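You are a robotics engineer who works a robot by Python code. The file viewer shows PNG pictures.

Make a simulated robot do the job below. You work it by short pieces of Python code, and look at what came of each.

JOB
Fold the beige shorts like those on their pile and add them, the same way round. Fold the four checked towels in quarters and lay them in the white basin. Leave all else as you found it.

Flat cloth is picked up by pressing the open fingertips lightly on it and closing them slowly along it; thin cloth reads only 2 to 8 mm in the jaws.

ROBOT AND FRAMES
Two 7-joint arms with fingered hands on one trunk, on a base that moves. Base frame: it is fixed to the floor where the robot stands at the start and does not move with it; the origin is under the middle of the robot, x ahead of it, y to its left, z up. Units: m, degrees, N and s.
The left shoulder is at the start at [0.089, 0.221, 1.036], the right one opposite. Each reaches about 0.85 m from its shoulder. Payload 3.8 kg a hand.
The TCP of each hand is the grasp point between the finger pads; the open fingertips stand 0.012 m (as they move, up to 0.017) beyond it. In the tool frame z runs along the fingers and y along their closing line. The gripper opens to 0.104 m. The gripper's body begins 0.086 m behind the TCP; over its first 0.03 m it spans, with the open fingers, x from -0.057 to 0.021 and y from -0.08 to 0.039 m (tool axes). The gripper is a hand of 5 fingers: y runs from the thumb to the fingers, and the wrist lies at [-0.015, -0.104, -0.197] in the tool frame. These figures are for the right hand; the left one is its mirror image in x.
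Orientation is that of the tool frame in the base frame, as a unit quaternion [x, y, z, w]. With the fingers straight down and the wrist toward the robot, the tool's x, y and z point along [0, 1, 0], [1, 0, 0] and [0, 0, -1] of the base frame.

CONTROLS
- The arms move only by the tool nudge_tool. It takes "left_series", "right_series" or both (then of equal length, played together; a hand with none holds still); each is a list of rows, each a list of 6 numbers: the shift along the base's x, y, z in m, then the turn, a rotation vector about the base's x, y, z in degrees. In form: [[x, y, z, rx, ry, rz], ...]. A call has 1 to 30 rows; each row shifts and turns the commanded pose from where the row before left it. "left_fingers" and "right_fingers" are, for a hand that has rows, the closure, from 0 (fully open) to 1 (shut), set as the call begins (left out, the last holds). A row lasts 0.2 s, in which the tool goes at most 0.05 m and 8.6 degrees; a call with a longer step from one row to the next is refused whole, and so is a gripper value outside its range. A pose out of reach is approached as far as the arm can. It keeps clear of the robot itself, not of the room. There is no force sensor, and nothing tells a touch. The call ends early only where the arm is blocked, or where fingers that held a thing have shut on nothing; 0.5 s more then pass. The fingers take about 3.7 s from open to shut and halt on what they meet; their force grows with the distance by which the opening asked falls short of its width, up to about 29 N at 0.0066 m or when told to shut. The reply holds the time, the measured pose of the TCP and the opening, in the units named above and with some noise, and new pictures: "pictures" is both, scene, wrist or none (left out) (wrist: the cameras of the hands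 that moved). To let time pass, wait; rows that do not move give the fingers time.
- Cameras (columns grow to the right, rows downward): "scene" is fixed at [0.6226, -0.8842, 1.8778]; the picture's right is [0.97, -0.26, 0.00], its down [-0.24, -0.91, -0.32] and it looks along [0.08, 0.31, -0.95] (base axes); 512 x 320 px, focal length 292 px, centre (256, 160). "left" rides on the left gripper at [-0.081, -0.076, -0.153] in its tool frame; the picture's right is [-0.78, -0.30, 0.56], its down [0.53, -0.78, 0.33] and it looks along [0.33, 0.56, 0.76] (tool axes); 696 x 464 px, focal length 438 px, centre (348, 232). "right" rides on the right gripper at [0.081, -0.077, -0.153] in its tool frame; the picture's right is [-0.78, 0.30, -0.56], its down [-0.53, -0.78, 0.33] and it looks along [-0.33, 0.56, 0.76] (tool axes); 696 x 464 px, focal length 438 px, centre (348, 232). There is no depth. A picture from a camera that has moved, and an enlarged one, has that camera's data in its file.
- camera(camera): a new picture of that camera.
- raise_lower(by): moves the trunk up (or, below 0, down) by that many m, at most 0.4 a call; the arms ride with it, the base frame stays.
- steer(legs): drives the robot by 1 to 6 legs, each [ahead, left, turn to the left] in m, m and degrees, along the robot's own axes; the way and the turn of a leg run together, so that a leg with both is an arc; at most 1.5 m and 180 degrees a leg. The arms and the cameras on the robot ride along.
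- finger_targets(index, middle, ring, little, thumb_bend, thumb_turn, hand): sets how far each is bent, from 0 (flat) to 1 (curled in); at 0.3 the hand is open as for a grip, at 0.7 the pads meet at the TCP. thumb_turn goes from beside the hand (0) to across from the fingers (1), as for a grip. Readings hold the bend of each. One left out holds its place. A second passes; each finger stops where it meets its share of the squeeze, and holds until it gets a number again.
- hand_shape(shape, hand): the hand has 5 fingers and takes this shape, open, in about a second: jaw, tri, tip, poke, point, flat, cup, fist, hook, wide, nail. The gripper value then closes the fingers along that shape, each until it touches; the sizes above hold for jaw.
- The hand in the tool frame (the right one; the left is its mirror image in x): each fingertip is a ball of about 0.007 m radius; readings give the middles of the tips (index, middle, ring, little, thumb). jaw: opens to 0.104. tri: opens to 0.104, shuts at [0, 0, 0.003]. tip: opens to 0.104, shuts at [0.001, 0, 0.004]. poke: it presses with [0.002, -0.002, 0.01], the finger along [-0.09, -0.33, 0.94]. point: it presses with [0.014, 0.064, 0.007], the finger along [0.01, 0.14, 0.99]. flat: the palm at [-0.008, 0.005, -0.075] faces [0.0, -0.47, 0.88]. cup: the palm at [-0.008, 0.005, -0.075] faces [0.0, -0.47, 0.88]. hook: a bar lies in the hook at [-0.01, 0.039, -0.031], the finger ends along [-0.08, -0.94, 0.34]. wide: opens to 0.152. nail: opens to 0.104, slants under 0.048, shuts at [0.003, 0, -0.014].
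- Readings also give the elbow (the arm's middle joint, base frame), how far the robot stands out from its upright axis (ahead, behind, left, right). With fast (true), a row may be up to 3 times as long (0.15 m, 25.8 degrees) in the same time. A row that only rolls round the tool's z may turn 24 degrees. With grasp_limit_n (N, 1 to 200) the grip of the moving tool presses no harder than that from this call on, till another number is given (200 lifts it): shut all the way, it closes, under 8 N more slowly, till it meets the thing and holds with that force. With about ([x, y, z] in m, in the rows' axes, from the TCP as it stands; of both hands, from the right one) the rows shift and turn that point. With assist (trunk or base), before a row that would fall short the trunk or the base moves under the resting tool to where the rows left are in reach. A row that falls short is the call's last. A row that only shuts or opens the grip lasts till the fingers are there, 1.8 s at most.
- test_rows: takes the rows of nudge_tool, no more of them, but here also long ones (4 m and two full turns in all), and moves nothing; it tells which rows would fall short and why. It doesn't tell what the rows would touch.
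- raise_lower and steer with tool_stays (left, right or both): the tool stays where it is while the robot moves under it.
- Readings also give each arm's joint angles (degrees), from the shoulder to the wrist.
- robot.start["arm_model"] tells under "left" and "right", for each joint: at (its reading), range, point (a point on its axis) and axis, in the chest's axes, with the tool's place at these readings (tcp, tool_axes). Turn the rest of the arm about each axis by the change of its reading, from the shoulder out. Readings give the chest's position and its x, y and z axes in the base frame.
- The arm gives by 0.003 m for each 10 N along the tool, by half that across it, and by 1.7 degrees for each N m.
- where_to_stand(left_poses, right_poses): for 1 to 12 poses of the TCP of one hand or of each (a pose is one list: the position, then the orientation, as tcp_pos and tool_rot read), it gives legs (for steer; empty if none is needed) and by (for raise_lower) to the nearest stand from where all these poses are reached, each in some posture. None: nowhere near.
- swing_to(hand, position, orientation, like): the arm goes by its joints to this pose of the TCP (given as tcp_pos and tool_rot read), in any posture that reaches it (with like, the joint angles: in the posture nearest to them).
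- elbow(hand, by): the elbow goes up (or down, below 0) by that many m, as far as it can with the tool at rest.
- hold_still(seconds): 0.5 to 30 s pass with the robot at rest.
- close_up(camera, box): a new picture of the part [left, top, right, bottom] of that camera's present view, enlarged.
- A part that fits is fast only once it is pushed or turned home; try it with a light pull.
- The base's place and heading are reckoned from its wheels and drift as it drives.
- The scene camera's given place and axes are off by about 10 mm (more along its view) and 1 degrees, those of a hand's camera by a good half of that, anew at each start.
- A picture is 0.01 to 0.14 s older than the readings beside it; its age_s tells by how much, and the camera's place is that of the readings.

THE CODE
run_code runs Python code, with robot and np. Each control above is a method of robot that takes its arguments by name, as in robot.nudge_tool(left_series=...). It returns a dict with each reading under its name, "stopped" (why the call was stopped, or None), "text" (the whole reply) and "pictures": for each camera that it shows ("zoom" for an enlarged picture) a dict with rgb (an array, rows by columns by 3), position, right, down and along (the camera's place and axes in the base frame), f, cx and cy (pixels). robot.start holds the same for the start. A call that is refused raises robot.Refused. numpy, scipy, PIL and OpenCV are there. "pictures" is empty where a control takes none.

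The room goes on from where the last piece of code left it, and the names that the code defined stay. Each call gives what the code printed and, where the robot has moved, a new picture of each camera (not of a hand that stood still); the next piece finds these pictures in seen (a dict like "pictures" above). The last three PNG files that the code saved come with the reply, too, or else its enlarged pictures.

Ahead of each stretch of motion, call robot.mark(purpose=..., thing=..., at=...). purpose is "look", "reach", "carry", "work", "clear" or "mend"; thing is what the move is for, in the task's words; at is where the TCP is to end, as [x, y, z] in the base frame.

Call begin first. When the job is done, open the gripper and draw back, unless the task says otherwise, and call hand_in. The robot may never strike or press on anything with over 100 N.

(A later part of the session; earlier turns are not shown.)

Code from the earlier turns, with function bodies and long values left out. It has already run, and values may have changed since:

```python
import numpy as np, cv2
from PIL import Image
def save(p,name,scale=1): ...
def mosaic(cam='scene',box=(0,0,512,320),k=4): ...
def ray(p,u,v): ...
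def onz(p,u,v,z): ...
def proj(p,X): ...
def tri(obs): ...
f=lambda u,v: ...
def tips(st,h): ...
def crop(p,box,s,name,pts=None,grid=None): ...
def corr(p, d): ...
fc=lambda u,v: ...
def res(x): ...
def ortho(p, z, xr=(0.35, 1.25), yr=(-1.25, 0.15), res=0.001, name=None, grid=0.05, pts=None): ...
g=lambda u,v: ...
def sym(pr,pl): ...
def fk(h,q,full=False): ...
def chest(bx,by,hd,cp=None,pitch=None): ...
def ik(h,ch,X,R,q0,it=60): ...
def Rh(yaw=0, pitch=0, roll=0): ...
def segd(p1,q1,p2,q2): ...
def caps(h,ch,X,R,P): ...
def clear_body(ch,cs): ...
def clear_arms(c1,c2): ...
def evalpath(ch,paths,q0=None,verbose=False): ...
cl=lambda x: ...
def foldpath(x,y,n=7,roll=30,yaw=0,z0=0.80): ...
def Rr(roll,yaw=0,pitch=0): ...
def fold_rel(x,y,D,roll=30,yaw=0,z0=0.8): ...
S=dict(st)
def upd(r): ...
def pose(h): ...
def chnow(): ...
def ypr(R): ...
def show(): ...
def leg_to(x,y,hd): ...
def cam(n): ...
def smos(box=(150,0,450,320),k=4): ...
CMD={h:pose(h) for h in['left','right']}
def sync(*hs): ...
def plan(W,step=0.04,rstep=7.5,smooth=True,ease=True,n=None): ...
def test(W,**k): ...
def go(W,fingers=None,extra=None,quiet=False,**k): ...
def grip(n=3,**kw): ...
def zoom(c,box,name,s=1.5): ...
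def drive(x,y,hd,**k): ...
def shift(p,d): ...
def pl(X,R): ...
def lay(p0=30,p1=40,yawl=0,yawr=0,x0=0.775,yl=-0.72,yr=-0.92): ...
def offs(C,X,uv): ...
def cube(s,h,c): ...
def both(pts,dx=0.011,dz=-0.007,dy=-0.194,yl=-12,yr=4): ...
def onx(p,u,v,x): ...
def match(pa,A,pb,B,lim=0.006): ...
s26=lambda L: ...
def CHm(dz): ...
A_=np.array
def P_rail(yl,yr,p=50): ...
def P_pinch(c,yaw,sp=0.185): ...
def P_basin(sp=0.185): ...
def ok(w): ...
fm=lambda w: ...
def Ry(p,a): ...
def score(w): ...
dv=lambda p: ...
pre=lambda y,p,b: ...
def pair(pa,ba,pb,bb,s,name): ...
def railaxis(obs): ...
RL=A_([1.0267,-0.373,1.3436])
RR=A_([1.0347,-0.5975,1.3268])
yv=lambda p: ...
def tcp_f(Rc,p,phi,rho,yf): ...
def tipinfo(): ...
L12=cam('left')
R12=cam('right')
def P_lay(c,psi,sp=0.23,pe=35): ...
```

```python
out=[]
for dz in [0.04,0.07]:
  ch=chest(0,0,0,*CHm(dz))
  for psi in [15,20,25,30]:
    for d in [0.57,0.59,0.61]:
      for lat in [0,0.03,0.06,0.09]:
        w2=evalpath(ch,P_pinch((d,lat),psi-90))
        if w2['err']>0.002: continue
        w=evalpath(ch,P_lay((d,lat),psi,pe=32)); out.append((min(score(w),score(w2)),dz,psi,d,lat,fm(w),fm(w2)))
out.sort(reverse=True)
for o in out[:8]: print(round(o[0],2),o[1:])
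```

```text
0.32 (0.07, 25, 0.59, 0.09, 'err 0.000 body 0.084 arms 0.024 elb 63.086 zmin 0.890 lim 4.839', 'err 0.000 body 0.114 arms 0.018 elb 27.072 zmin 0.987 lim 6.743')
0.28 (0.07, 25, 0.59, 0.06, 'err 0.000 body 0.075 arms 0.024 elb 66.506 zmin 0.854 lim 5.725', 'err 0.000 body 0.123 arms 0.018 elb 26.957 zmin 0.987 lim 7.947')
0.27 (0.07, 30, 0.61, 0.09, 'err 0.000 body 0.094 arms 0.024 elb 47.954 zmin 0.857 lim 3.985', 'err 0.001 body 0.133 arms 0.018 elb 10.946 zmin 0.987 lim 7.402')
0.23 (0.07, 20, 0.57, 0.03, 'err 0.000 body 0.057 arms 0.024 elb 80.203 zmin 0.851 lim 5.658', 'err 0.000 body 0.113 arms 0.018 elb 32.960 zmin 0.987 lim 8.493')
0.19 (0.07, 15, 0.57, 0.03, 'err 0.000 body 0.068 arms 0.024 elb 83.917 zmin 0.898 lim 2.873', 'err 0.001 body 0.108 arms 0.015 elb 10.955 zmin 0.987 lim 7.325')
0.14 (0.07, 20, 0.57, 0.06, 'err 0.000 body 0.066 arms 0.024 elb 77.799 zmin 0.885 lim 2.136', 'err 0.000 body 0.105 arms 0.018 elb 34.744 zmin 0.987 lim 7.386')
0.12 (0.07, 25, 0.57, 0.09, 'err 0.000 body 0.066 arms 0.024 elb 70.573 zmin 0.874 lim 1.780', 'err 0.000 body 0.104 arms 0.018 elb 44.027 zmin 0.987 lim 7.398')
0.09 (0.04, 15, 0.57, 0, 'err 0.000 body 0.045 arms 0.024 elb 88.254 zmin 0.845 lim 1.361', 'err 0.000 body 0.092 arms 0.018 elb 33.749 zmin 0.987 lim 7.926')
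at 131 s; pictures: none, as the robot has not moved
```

```python
W={'left':[([0.90,-0.371,1.435],Rh(0,44)),([0.79,-0.371,1.43],Rh(0,38))],'right':[([0.905,-0.60,1.425],Rh(0,40)),([0.795,-0.601,1.42],Rh(0,38))]}
test(W)
r=go(W,step=0.022)
zoom('scene',[230,0,470,150],'b.png',2.2);
```

```text
rows 7 | every row is in reach
{'err': 0.0, 'body': 0.1, 'arms': 0.024, 'elb': 70.162, 'zmin': 1.235, 'lim': 21.12}
left [ 0.7881 -0.3707  1.4303] d(mm) [-1.9  0.3  0.3] ypr [-0.1 37.9  0.1] w 0.0005 bend [0.69, 0.7, 0.73, 0.71, 0.71, 1.0]
right [ 0.7941 -0.6013  1.4206] d(mm) [-0.9 -0.3  0.6] ypr [ 0.  38.2  0. ] w 0.0024 bend [0.67, 0.68, 0.72, 0.71, 0.7, 1.0]
at 135 s; pictures: scene, right, left, b.png
```

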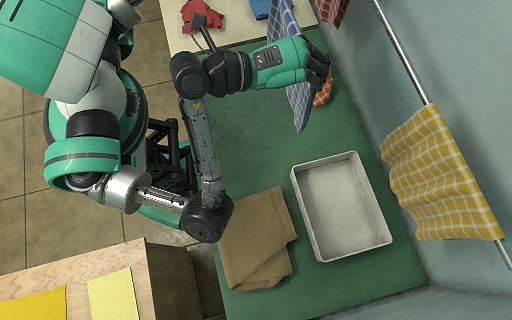

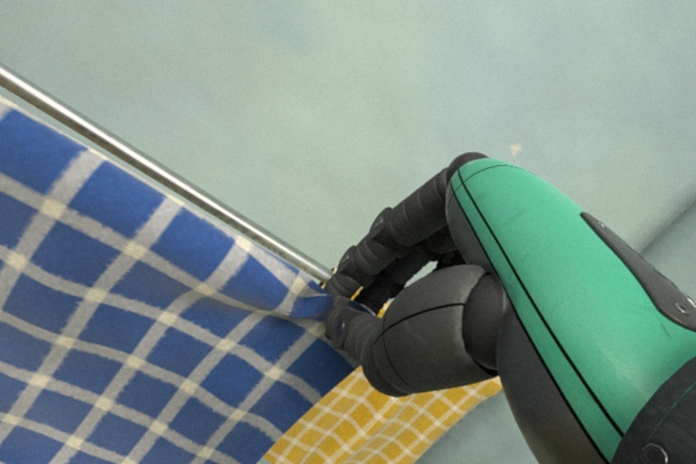

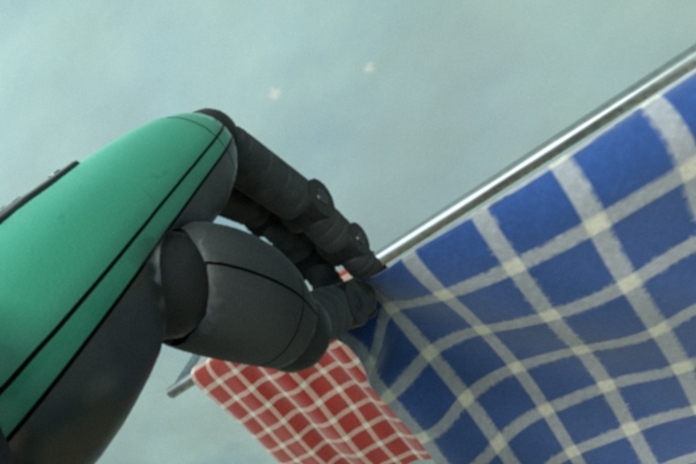

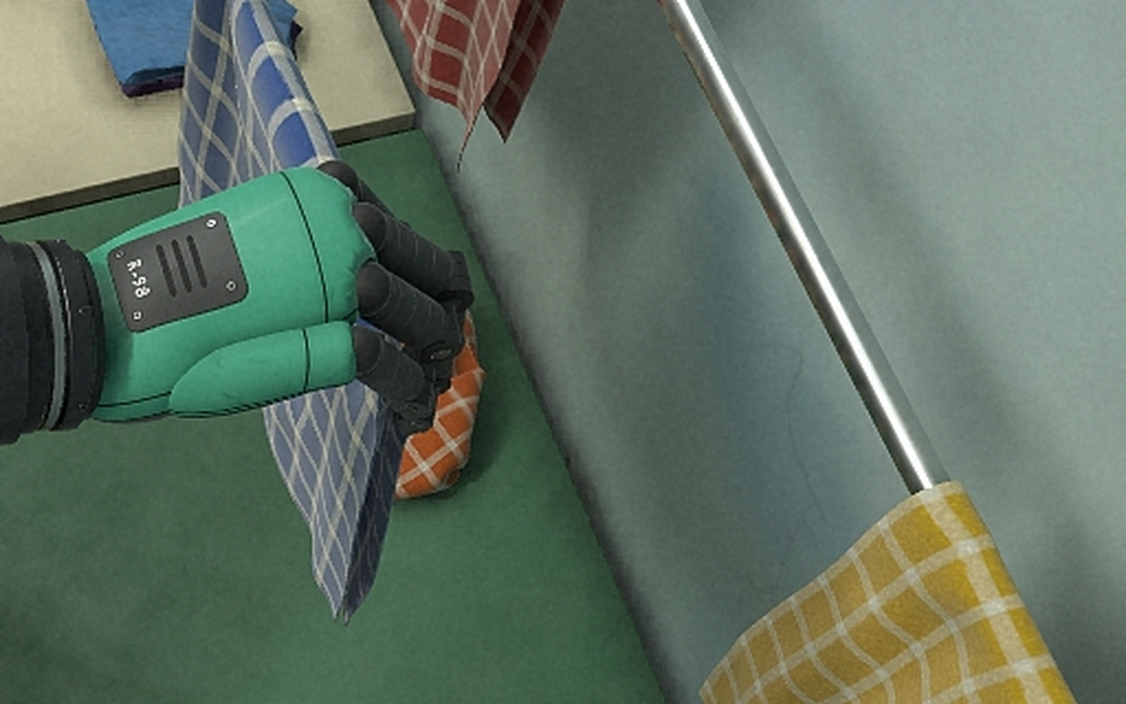

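```python
L13=cam('left');R13=cam('right')
robot.mark(purpose='carry',thing='blue checked towel',at=[0.70,-0.53,0.81])
r=drive(0.135,-0.36,5)
r=upd(robot.raise_lower(by=-0.10)); sync(); show(); print(S['chest axes'])
def UN(psi): u=A_([np.cos(np.radians(psi)),np.sin(np.radians(psi)),0]); return u,A_([-u[1],u[0],0])
DZ={'left':0.007,'right':0.0}
def layW(c,psi,sp,pts):
    u,n=UN(psi); c=A_([c[0],c[1],0])
    return {h:[(c+a*u+s*sp/2*n+[0,0,z+DZ[h]],Rh(psi,p)) for a,z,p in pts] for h,s in(('left',1),('right',-1))}
sp=np.linalg.norm((pose('left')[0]-pose('right')[0])[:2]); print(sp)
PTS=[(0.12,1.16,38),(0.15,1.04,38),(0.125,1.005,38),(0.075,0.985,37),(0.0,0.915,36),(-0.075,0.845,35),(-0.11,0.803,35)]
W=layW((0.77,-0.39),17,sp+0.002,PTS); test(W)
```

```text
t 139.0 base [0.1346, -0.3568, 5.1] chest [0.1234, -0.3616, 1.2179] trunk [-0.289, 0.167]
  left [ 0.63   -0.2536  1.4307] ypr [10.6 37.9  0.2] w 0.0005 q [109.2, 21.2, -50.5, 101.1, 33.6, -107.7, 53.3] elb [0.4011, -0.03, 1.306]
  right [ 0.6782 -0.4784  1.4212] ypr [10.7 38.1 -0. ] w 0.0024 q [90.7, 30.4, -27.0, 105.5, 37.4, -97.4, 30.6] elb [0.454, -0.6911, 1.2248]
t 141.6 base [0.1349, -0.3569, 5.1] chest [0.1551, -0.3589, 1.1154] trunk [-0.189, 0.267]
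  left [ 0.6289 -0.2543  1.3319] ypr [10.7 38.   0.1] w 0.0005 q [113.1, 17.1, -43.7, 104.5, 29.2, -115.3, 49.8] elb [0.442, -0.0451, 1.191]
  right [ 0.6777 -0.4781  1.3229] ypr [10.8 38.2 -0.1] w 0.0024 q [95.0, 23.3, -18.9, 109.5, 31.7, -106.6, 26.0] elb [0.4961, -0.658, 1.11]
[[0.979, 0.0867, -0.1845], [-0.0882, 0.9961, 0.0], [0.1838, 0.0162, 0.9828]]
0.22905868243749242
rows 21 | every row is in reach
{'err': 0.0, 'body': 0.054, 'arms': 0.024, 'elb': 68.664, 'zmin': 0.827, 'lim': 17.422}
at 143 s; pictures: scene, right, left
```

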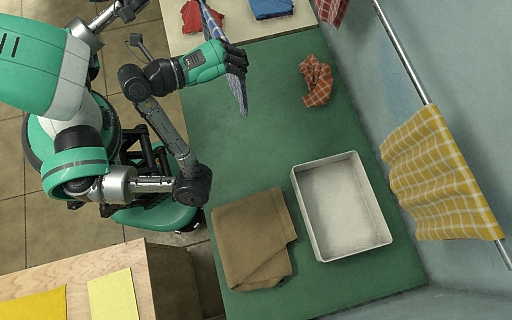

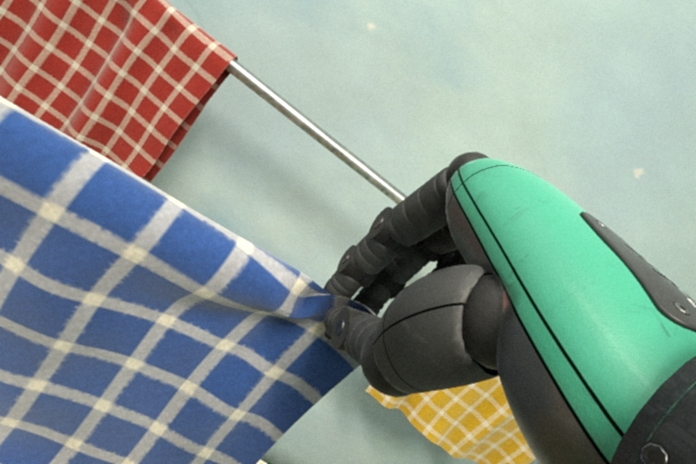

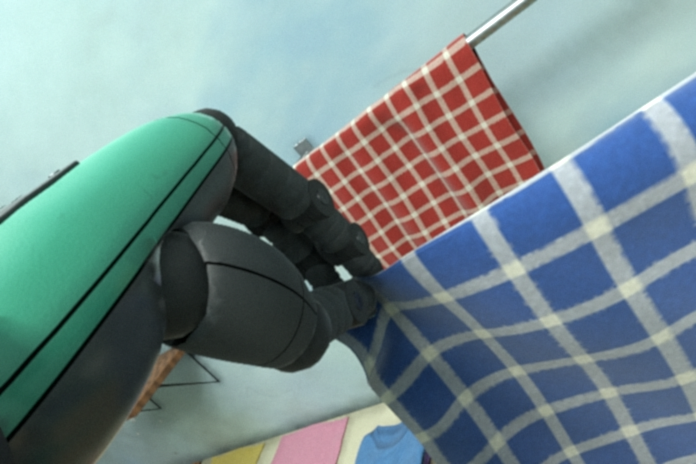

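```python
L14=cam('left');R14=cam('right')
def CHm(dz):
    k=[-0.13,0,0.06,0.16,0.33]
    return ([float(np.interp(dz,k,[0.11,0.0508,0.0203,-0.0096,-0.03])),0,float(np.interp(dz,k,[0.91,1.0466,1.1154,1.2168,1.385]))],float(np.interp(dz,k,[26,16.1,10.6,4.4,0])))
PTS=[(0.12,1.16,38),(0.15,1.04,38),(0.125,1.005,38),(0.075,0.985,37),(0.0,0.915,36),(-0.075,0.85,34),(-0.108,0.812,32)]
W=layW((0.77,-0.39),17,sp+0.002,PTS)
evalpath(chnow(),W,{h:S[h+'_joint angles'] for h in['left','right']},verbose=True)
r=go({h:W[h][:2] for h in W},step=0.035); show()
```

```text
0 left [ 0.851 -0.244  1.167] [ 98.  13. -60.  77.  12. -82.  58.] 0.0 elbow [ 0.46 -0.07  1.11] body 0.219
0 right [ 0.919 -0.465  1.16 ] [ 82.  20. -25.  73.  31. -59.   9.] 0.0 elbow [ 0.49 -0.64  1.04] body 0.249
1 left [ 0.88  -0.236  1.047] [ 88.  16. -66.  75.   4. -73.  67.] 0.0 elbow [ 0.45 -0.06  1.05] body 0.232
1 right [ 0.947 -0.457  1.04 ] [ 71.  19. -27.  69.  28. -45.   8.] 0.0 elbow [ 0.48 -0.63  0.99] body 0.241
2 left [ 0.856 -0.243  1.012] [ 83.  18. -67.  82.   1. -76.  71.] 0.0 elbow [ 0.44 -0.05  1.03] body 0.234
2 right [ 0.923 -0.464  1.005] [ 63.  22. -26.  78.  26. -44.  11.] 0.0 elbow [ 0.46 -0.65  0.96] body 0.241
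3 left [ 0.808 -0.258  0.992] [ 79.  21. -68.  94.  -1. -83.  73.] 0.0 elbow [ 0.43 -0.03  1.02] body 0.223
3 right [ 0.876 -0.479  0.985] [ 53.  28. -24.  92.  25. -48.  16.] 0.0 elbow [ 0.42 -0.68  0.93] body 0.243
4 left [ 0.736 -0.28   0.922] [ 67.  22. -70. 106. -12. -91.  77.] 0.0 elbow [ 0.4  -0.03  0.96] body 0.185
4 right [ 0.804 -0.5    0.915] [ 34.  35. -19. 108.  21. -45.  22.] 0.0 elbow [ 0.35 -0.73  0.9 ] body 0.236
5 left [ 0.664 -0.301  0.857] [ 50.  20. -69. 113. -26. -94.  75.] 0.0 elbow [ 0.35 -0.04  0.9 ] body 0.131
5 right [ 0.732 -0.522  0.85 ] [ 14.  41. -13. 119.  16. -39.  26.] 0.0 elbow [ 0.27 -0.76  0.88] body 0.222
6 left [ 0.633 -0.311  0.819] [ 36.  17. -64. 114. -37. -91.  71.] 0.0 elbow [ 0.3  -0.07  0.85] body 0.1
6 right [ 0.7   -0.532  0.812] [  5.  42. -11. 121.  14. -36.  27.] 0.0 elbow [ 0.24 -0.76  0.88] body 0.213
left [ 0.8812 -0.2353  1.0454] d(mm) [ 1.5  0.4 -1.6] ypr [16.9 37.7 -0.1] w 0.0005 bend [0.68, 0.7, 0.73, 0.71, 0.71, 1.0]
right [ 0.9481 -0.4563  1.0379] d(mm) [ 0.9  0.3 -2.1] ypr [16.9 37.7  0.1] w 0.0024 bend [0.67, 0.68, 0.72, 0.71, 0.7, 1.0]
t 146.7 base [0.1349, -0.3569, 5.1] chest [0.156, -0.3587, 1.1153] trunk [-0.189, 0.267]
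  left [ 0.8812 -0.2353  1.0454] ypr [16.9 37.7 -0.1] w 0.0005 q [87.0, 15.3, -64.6, 75.2, 3.6, -72.4, 66.4] elb [0.453, -0.0589, 1.0519]
  right [ 0.9481 -0.4563  1.0379] ypr [16.9 37.7  0.1] w 0.0024 q [70.3, 17.2, -24.2, 68.6, 27.2, -45.5, 6.5] elb [0.4771, -0.6271, 0.9881]
at 147 s; pictures: scene, right, left
```

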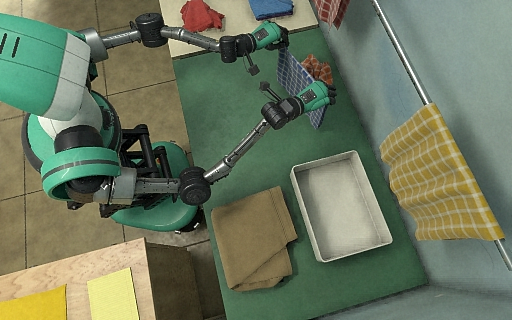

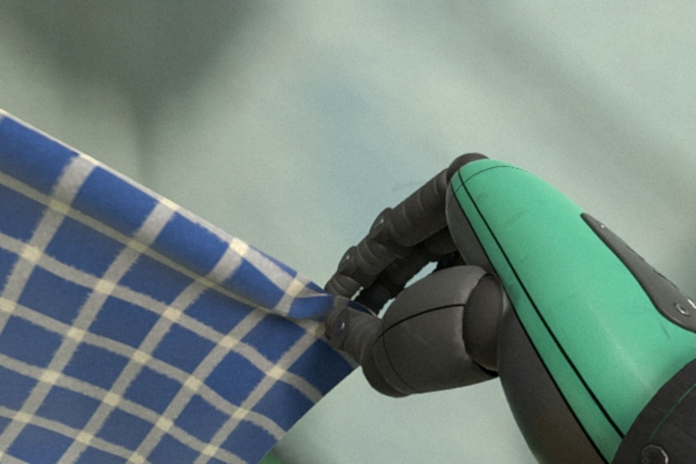

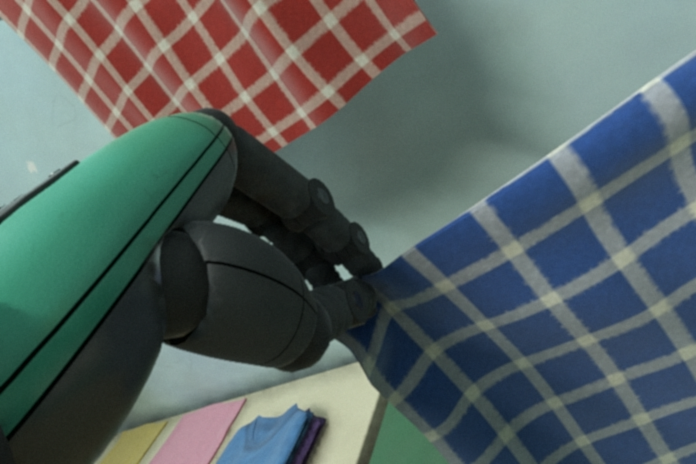

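```python
L15=cam('left')
r=go({h:W[h][2:6] for h in W},step=0.022); show()
C4=smos((150,40,350,220),5); save(C4,'a.png',1.3)
```

```text
left [ 0.6663 -0.3014  0.8554] d(mm) [ 1.8  0.  -1.6] ypr [16.9 33.9  0.1] w 0.0005 bend [0.68, 0.7, 0.73, 0.71, 0.71, 1.0]
right [ 0.7328 -0.5229  0.8486] d(mm) [ 0.7 -0.5 -1.4] ypr [16.8 34.2  0. ] w 0.0024 bend [0.67, 0.68, 0.72, 0.71, 0.7, 1.0]
t 152.0 base [0.1349, -0.3569, 5.1] chest [0.1561, -0.3588, 1.1151] trunk [-0.189, 0.267]
  left [ 0.6663 -0.3014  0.8554] ypr [16.9 33.9  0.1] w 0.0005 q [63.0, 23.3, -80.9, 112.9, -16.0, -98.4, 85.9] elb [0.391, -0.027, 0.9413]
  right [ 0.7328 -0.5229  0.8486] ypr [16.8 34.2  0. ] w 0.0024 q [12.3, 36.4, -10.2, 118.7, 17.6, -39.7, 20.8] elb [0.2648, -0.7408, 0.8709]
at 152 s; pictures: scene, right, left, a.png
```

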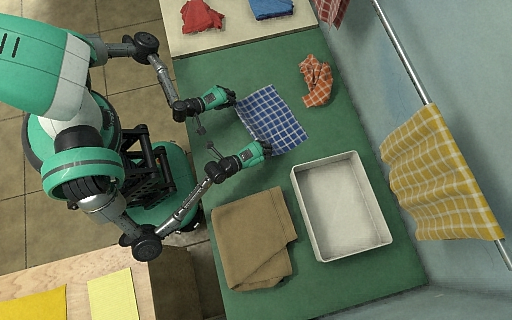

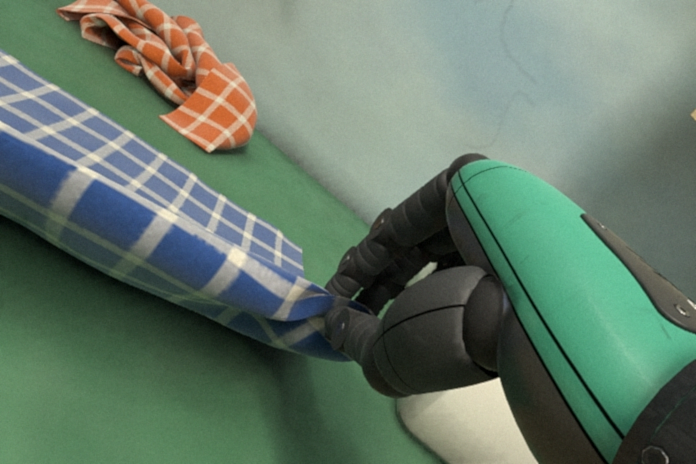

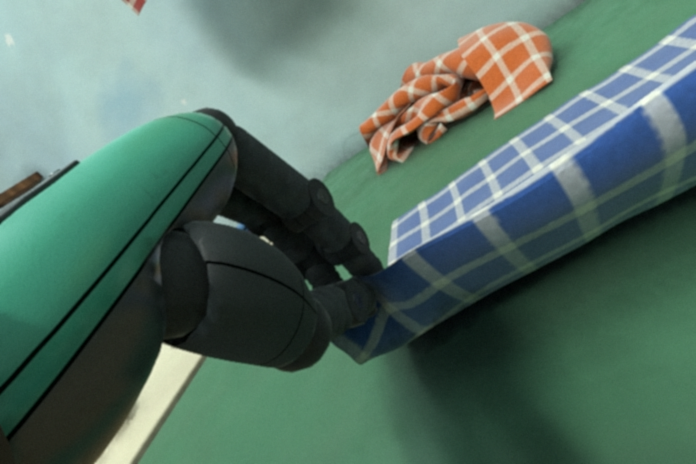

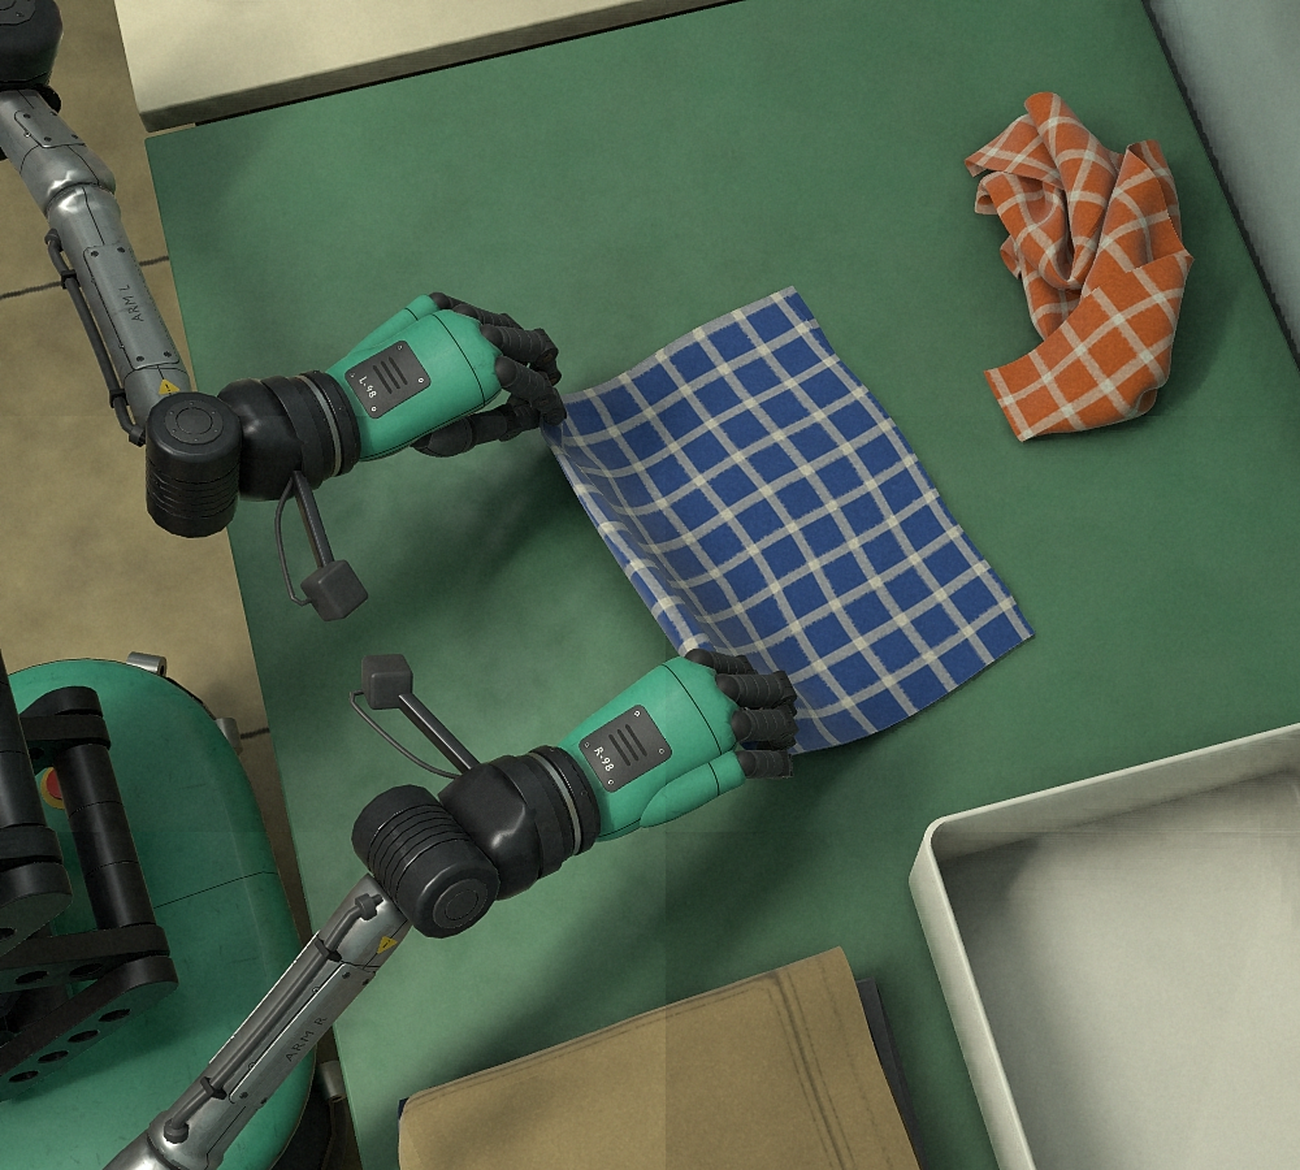

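```python
Wl=layW((0.77,-0.39),17,sp+0.002,[(-0.098,0.83,31),(-0.113,0.811,28)])
r=go(Wl,step=0.015); print(S['right_elbow'],S['left_elbow'])
robot.mark(purpose='clear',thing='blue checked towel',at=[0.68,-0.54,0.9])
r=grip(n=1,left=0.65,right=0.65)
Wl=layW((0.77,-0.39),17,sp+0.002,[(-0.128,0.826,22),(-0.13,0.86,15),(-0.11,0.91,8)])
r=go(Wl,step=0.025); show()
C4=smos((150,40,350,220),5); save(C4,'a.png',1.3)
ortho(C4,0.782,(0.55,1.02),(-0.62,-0.15),0.0006,name='b.png');
```

```text
left [ 0.6298 -0.3118  0.8167] d(mm) [ 1.6  0.8 -1.3] ypr [16.8 27.7  0.1] w 0.0005 bend [0.68, 0.7, 0.73, 0.71, 0.71, 1.0]
right [ 0.697  -0.5337  0.8085] d(mm) [ 1.3 -0.2 -2.5] ypr [17.1 27.8 -0.2] w 0.0022 bend [0.68, 0.68, 0.72, 0.71, 0.7, 1.0]
[0.2389, -0.7549, 0.8769] [0.377, -0.031, 0.921]
left [ 0.6299 -0.312   0.8164] d(mm) [ 1.7  0.6 -1.6] w 0.0353 bend [0.56, 0.56, 0.56, 0.56, 0.57, 1.0] t 154.8
right [ 0.697  -0.5337  0.8086] d(mm) [ 1.3 -0.2 -2.4] w 0.0379 bend [0.56, 0.56, 0.56, 0.56, 0.55, 1.0] t 154.8
left [ 0.6327 -0.3114  0.9154] d(mm) [ 1.7  0.3 -1.6] ypr [16.7  8.1  0. ] w 0.035 bend [0.56, 0.56, 0.56, 0.56, 0.57, 1.0]
right [ 0.6992 -0.5326  0.9082] d(mm) [ 0.6  0.  -1.8] ypr [16.9  8.  -0. ] w 0.0382 bend [0.56, 0.56, 0.56, 0.56, 0.55, 1.0]
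t 157.1 base [0.1349, -0.3569, 5.1] chest [0.1562, -0.3587, 1.1148] trunk [-0.189, 0.267]
  left [ 0.6327 -0.3114  0.9154] ypr [16.7  8.1  0. ] w 0.035 q [65.9, 17.5, -60.5, 115.2, 14.8, -111.8, 72.4] elb [0.4118, -0.051, 0.9559]
  right [ 0.6992 -0.5326  0.9082] ypr [16.9  8.  -0. ] w 0.0382 q [36.4, 42.7, -15.3, 119.7, 39.7, -81.8, 21.1] elb [0.3519, -0.7559, 0.922]
at 157 s; pictures: scene, right, left, a.png, b.png
```

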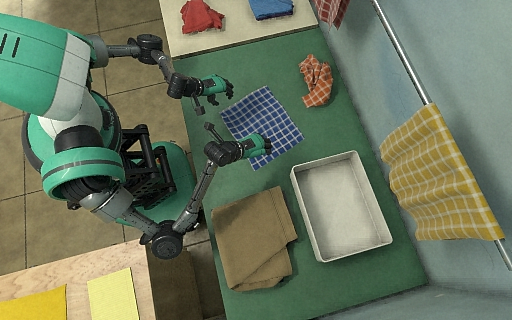

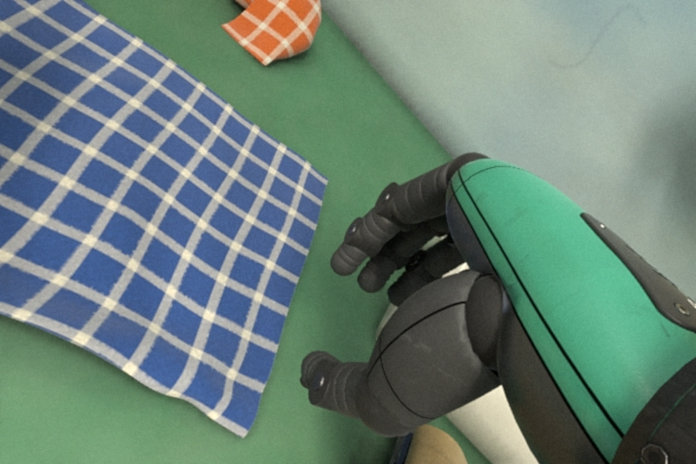

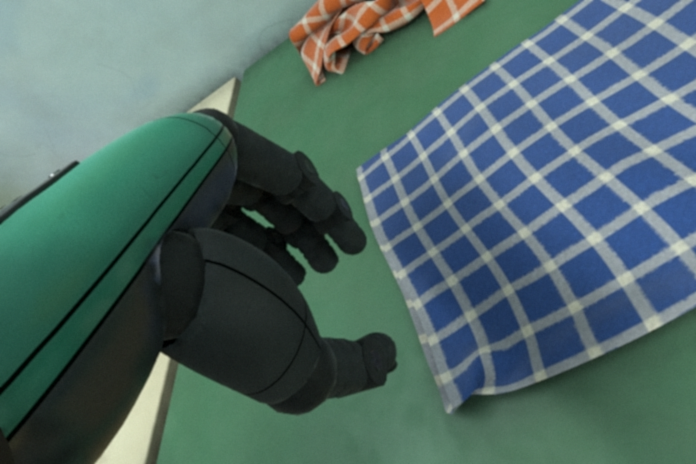

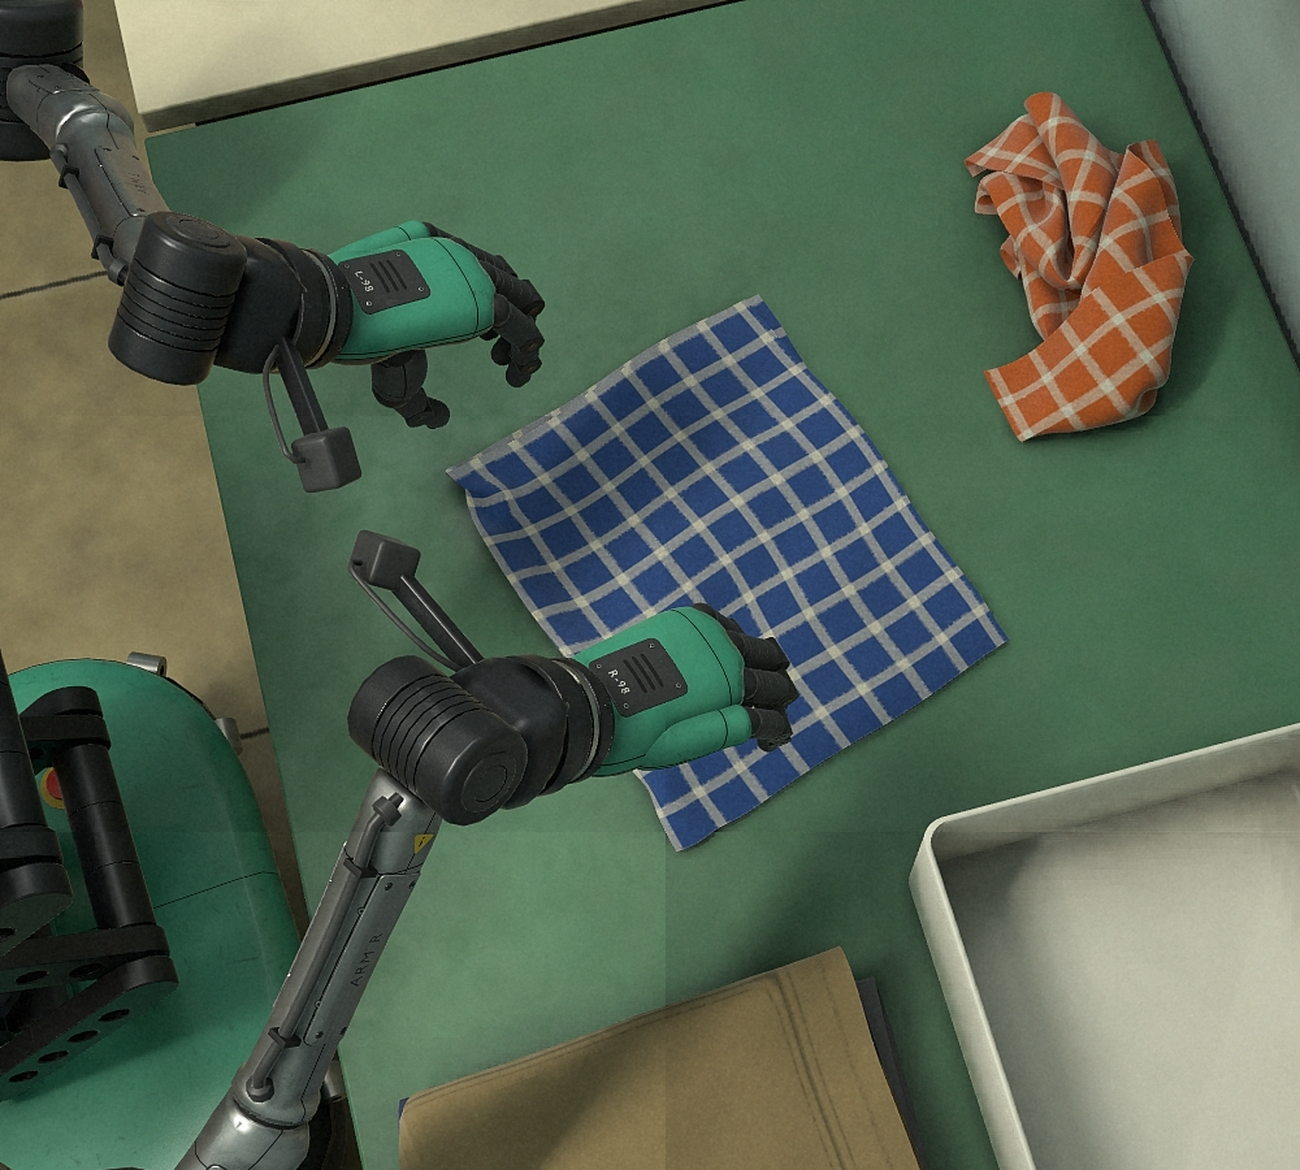

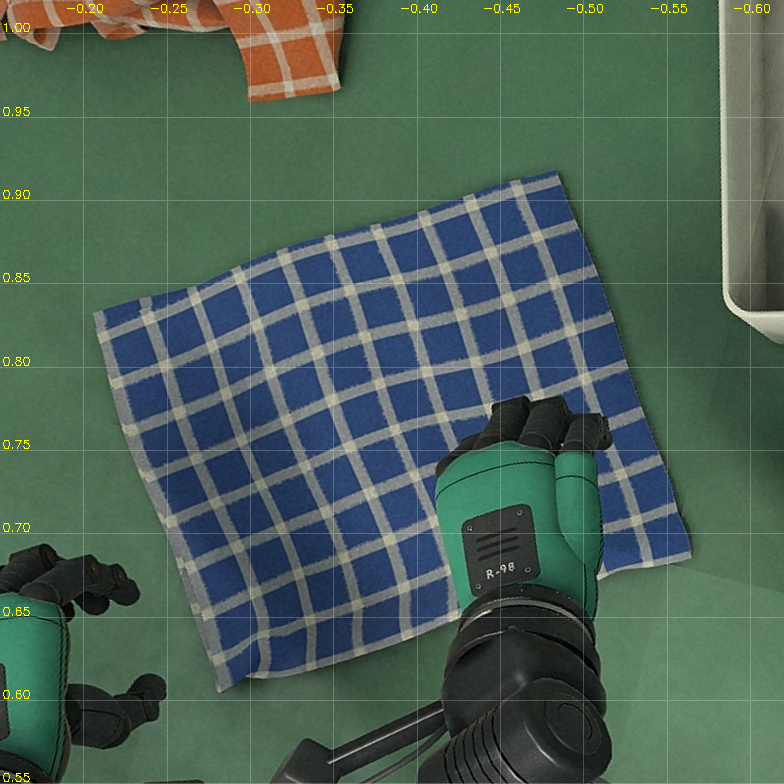

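```python
robot.mark(purpose='reach',thing='blue checked towel',at=[0.673,-0.414,0.79])
r=drive(0.22,-0.285,-18); sync()
COR=A_([[0.833,-0.206,0],[0.918,-0.485,0],[0.686,-0.565,0],[0.606,-0.281,0]])
def pinch_pts(COR,sp=0.185):
    f_=(COR[0]+COR[1])/2; n_=(COR[2]+COR[3])/2; u=(f_-n_)/np.linalg.norm(f_-n_); c=(f_+n_)/2
    return c+u*sp/2,c-u*sp/2,np.degrees(np.arctan2(u[1],u[0]))-90
PL,PR,yw=pinch_pts(COR); print(PL,PR,yw)
Z=lambda z:A_([0,0,z])
W={'left':[(PL+[-0.05,-0.02,0.91],Rh(-48,4)),(PL+Z(0.85),Rh(yw-13))],'right':[(PR+[0,-0.12,0.90],Rh(-32,4)),(PR+Z(0.843),Rh(yw+13))]}
test({'left':W['left']+[(PL+Z(0.79),None)],'right':W['right']+[(PR+Z(0.785),None)]})
```

```text
t 159.1 base [0.2205, -0.2887, -17.8] chest [0.2409, -0.2945, 1.1147] trunk [-0.189, 0.267]
  left [ 0.698  -0.4372  0.915 ] ypr [-6.3  8.1 -0. ] w 0.035 q [65.9, 17.5, -60.5, 115.2, 14.8, -111.8, 72.4] elb [0.597, -0.1111, 0.956]
  right [ 0.6722 -0.667   0.9075] ypr [-6.1  7.9 -0.1] w 0.0382 q [36.3, 42.7, -15.3, 119.7, 39.7, -81.7, 21.1] elb [0.2649, -0.7371, 0.9221]
[ 0.84838797 -0.35465548  0.        ] [ 0.67311203 -0.41384452  0.        ] -71.34065632105734
rows 13 | every row is in reach
{'err': 0.0, 'body': 0.153, 'arms': 0.014, 'elb': 69.754, 'zmin': 0.969, 'lim': 16.291}
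at 159 s; pictures: scene, right, left
```

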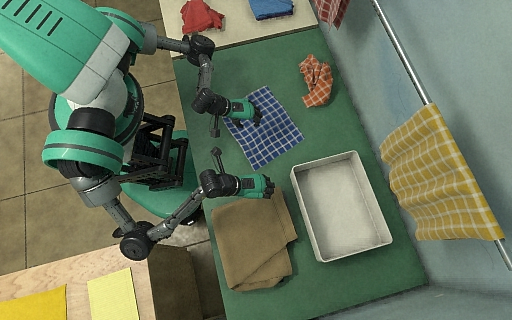

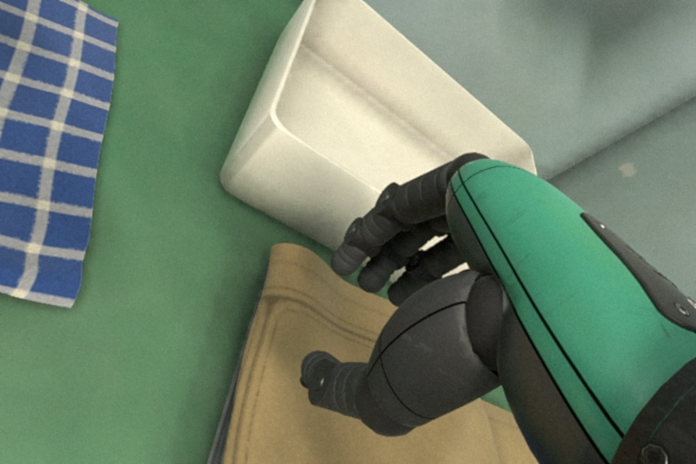

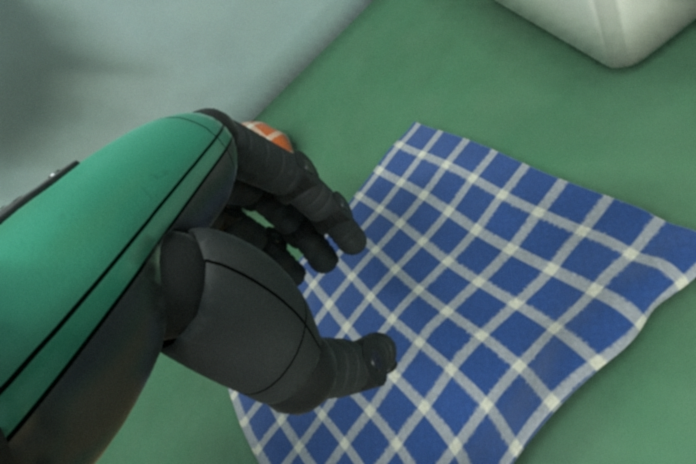

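```python
L16=cam('left');R16=cam('right')
print(onz(R16,118,20,0.779).round(3),onz(R16,73,307,0.779).round(3),onz(L16,416,122,0.786).round(3))
r=go(W,fingers={'left':0.52,'right':0.52}); show()
L17=cam('left');R17=cam('right')
def hov(Lp,Rp,PL,PR,name,ext=0.11):
    o=[]
    for p,P,h,z in((Lp,PL,'left',0.786),(Rp,PR,'right',0.779)):
        T=tips(S,h); o.append(ortho(p,z,(P[0]-ext,P[0]+ext),(P[1]-ext*1.4,P[1]+ext*1.4),0.0004,grid=0.02,pts=[T[0],T[1],T[4],pose(h)[0]])[:540,:760])
    Image.fromarray(np.hstack(o)).save(name)
hov(L17,R17,PL,PR,'a.png')
```

```text
[ 0.907 -0.492  0.779] [ 0.679 -0.571  0.779] [ 0.915 -0.499  0.786]
left [ 0.849  -0.3552  0.8501] d(mm) [ 0.6 -0.5  0.1] ypr [-84.2   0.2  -0.1] w 0.048 bend [0.51, 0.51, 0.51, 0.51, 0.52, 1.0]
right [ 0.673  -0.4137  0.843 ] d(mm) [-0.1  0.1 -0. ] ypr [-58.3  -0.1   0.1] w 0.049 bend [0.51, 0.51, 0.51, 0.51, 0.5, 1.0]
t 162.6 base [0.2205, -0.2887, -17.8] chest [0.2407, -0.2946, 1.1142] trunk [-0.189, 0.267]
  left [ 0.849  -0.3552  0.8501] ypr [-84.2   0.2  -0.1] w 0.048 q [68.4, 31.4, -45.9, 73.2, 79.1, -74.9, -39.8] elb [0.607, -0.0398, 0.985]
  right [ 0.673  -0.4137  0.843 ] ypr [-58.3  -0.1   0.1] w 0.049 q [85.1, 11.7, -86.5, 101.0, 43.9, -114.7, 120.9] elb [0.468, -0.6331, 1.0299]
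at 163 s; pictures: scene, right, left, a.png
```

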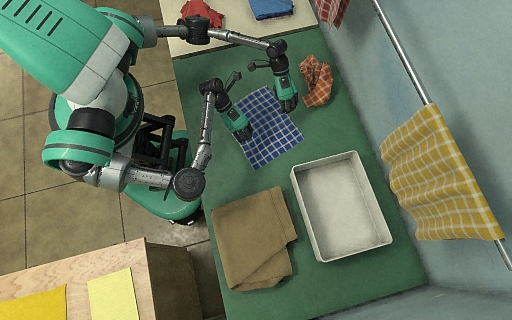

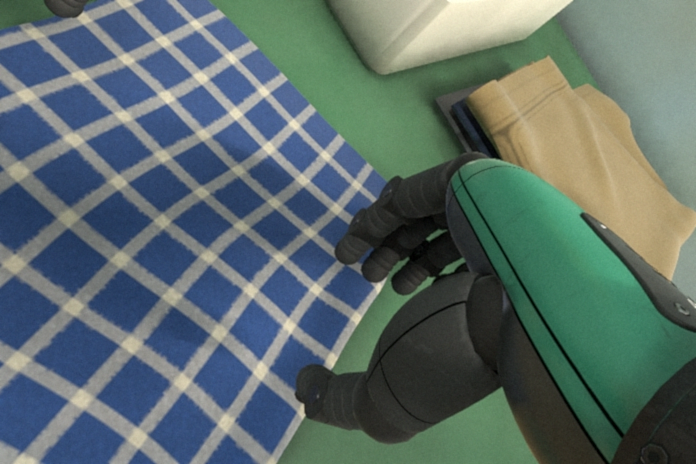

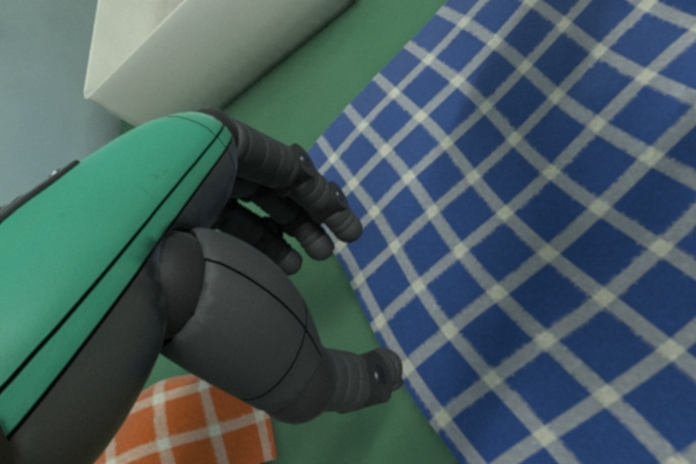

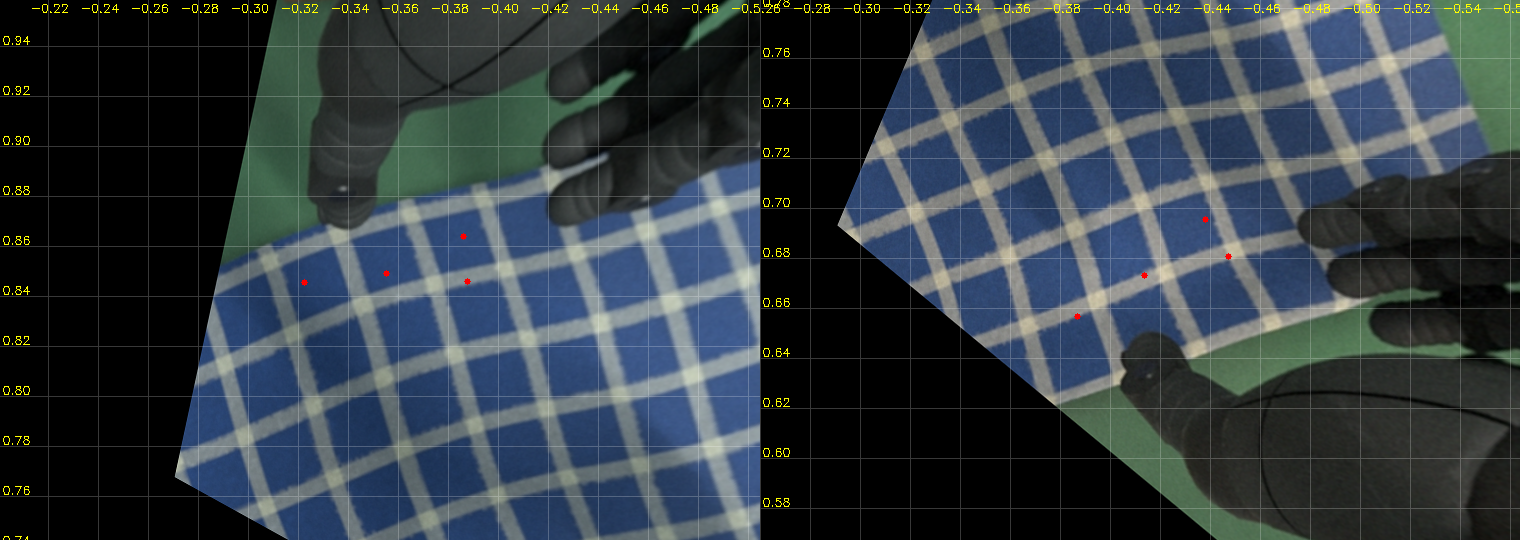

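```python
def touch(T,z0,want=3.0,maxit=3):
    """T: hand->xy; descend to z0[h], then on until the arm gives by about `want` mm"""
    r=go({h:[([*T[h],z0[h]+0.012],None),([*T[h],z0[h]],None)] for h in T},step=0.018)
    for it in range(maxit):
        W={}
        for h in T:
            d=(pose(h)[0][2]-CMD[h][0][2])*1e3
            dz=want-d if d>1.2 else want+0.8
            if abs(dz)>1.0: W[h]=[(CMD[h][0]-[0,0,dz/1e3],None)]
        if not W: break
        r=go(W)
touch({'left':(0.849,-0.370),'right':(0.669,-0.4225)},{'left':0.7945,'right':0.7875})
```

```text
left [ 0.8495 -0.3711  0.7975] d(mm) [ 0.5 -1.1  3. ] ypr [-84.3   0.3  -0. ] w 0.0494 bend [0.51, 0.51, 0.51, 0.51, 0.51, 1.0]
right [ 0.6689 -0.4228  0.7879] d(mm) [-0.1 -0.3  0.4] ypr [-58.4   0.1   0.2] w 0.0492 bend [0.51, 0.51, 0.51, 0.51, 0.5, 1.0]
right [ 0.6694 -0.4225  0.7876] d(mm) [0.4 0.  3.9] ypr [-58.4  -0.1   0.4] w 0.0494 bend [0.51, 0.51, 0.51, 0.51, 0.51, 1.0]
at 165 s; pictures: scene, right, left
```

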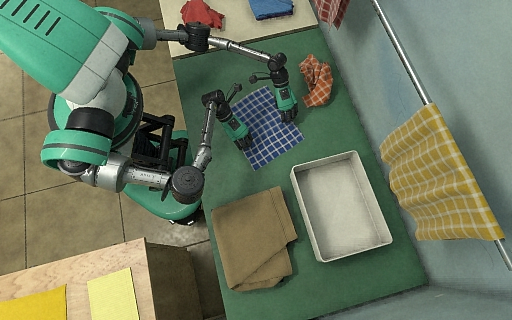

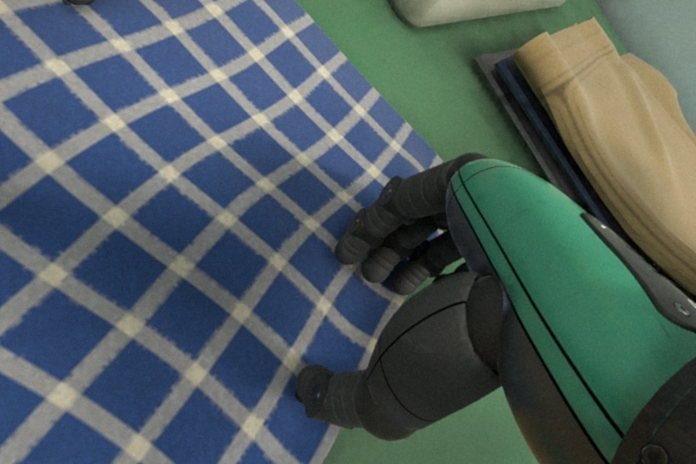

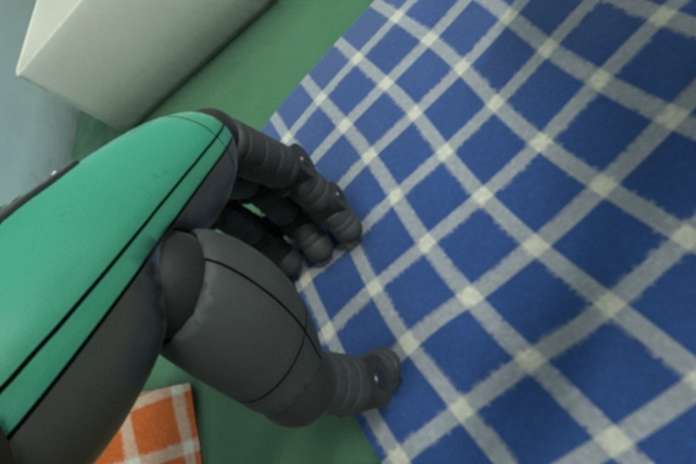

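```python
robot.mark(purpose='work',thing='blue checked towel',at=[0.70,-0.46,0.96])
r=grip(n=2,left=1,right=1)
def pairW(pts,sp,toe=13):
    """pts: (cx,cy,z,yaw,pitch) for the middle between the hands"""
    W={'left':[],'right':[]}
    for x,y,z,yaw,p in pts:
        u,n=UN(yaw)
        for h,s in(('left',1),('right',-1)): W[h].append((A_([x,y,z+DZ[h]])+s*sp/2*n,Rh(yaw-toe*s,p)))
    return W
def mid():
    a,b=CMD['left'][0],CMD['right'][0]; d=a-b; return (a+b)/2,np.linalg.norm(d[:2]),np.degrees(np.arctan2(d[1],d[0]))-90
c,sp2,yw=mid(); print(c,sp2,yw)
W=pairW([(c[0],c[1],0.85,yw,2),(c[0],c[1]-0.005,0.925,yw+3,8)],sp2+0.002); test(W)
r=go(W,step=0.025)
C4=smos((150,40,350,220),5); save(C4,'a.png',1.3)
```

```text
left [ 0.8485 -0.3704  0.7986] d(mm) [-0.5 -0.4  4.1] w 0.0 bend [0.7, 0.71, 0.71, 0.72, 0.69, 1.0] t 168.3
right [ 0.6704 -0.422   0.7879] d(mm) [1.4 0.5 4.2] w 0.0 bend [0.7, 0.71, 0.72, 0.72, 0.67, 1.0] t 168.3
[ 0.759   -0.39625  0.7891 ] 0.18749999999999994 -73.73979529168804
rows 5 | every row is in reach
{'err': 0.0, 'body': 0.127, 'arms': 0.023, 'elb': 68.079, 'zmin': 0.975, 'lim': 14.211}
left [ 0.8478 -0.3704  0.932 ] d(mm) [-0.6 -0.4 -0. ] ypr [-83.8   7.9   0.1] w 0.0 bend [0.67, 0.71, 0.71, 0.72, 0.7, 1.0]
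right [ 0.6708 -0.433   0.9255] d(mm) [ 1.2 -0.5  0.5] ypr [-57.8   7.9   0.2] w 0.0 bend [0.7, 0.71, 0.72, 0.72, 0.67, 1.0]
at 172 s; pictures: scene, right, left, a.png
```

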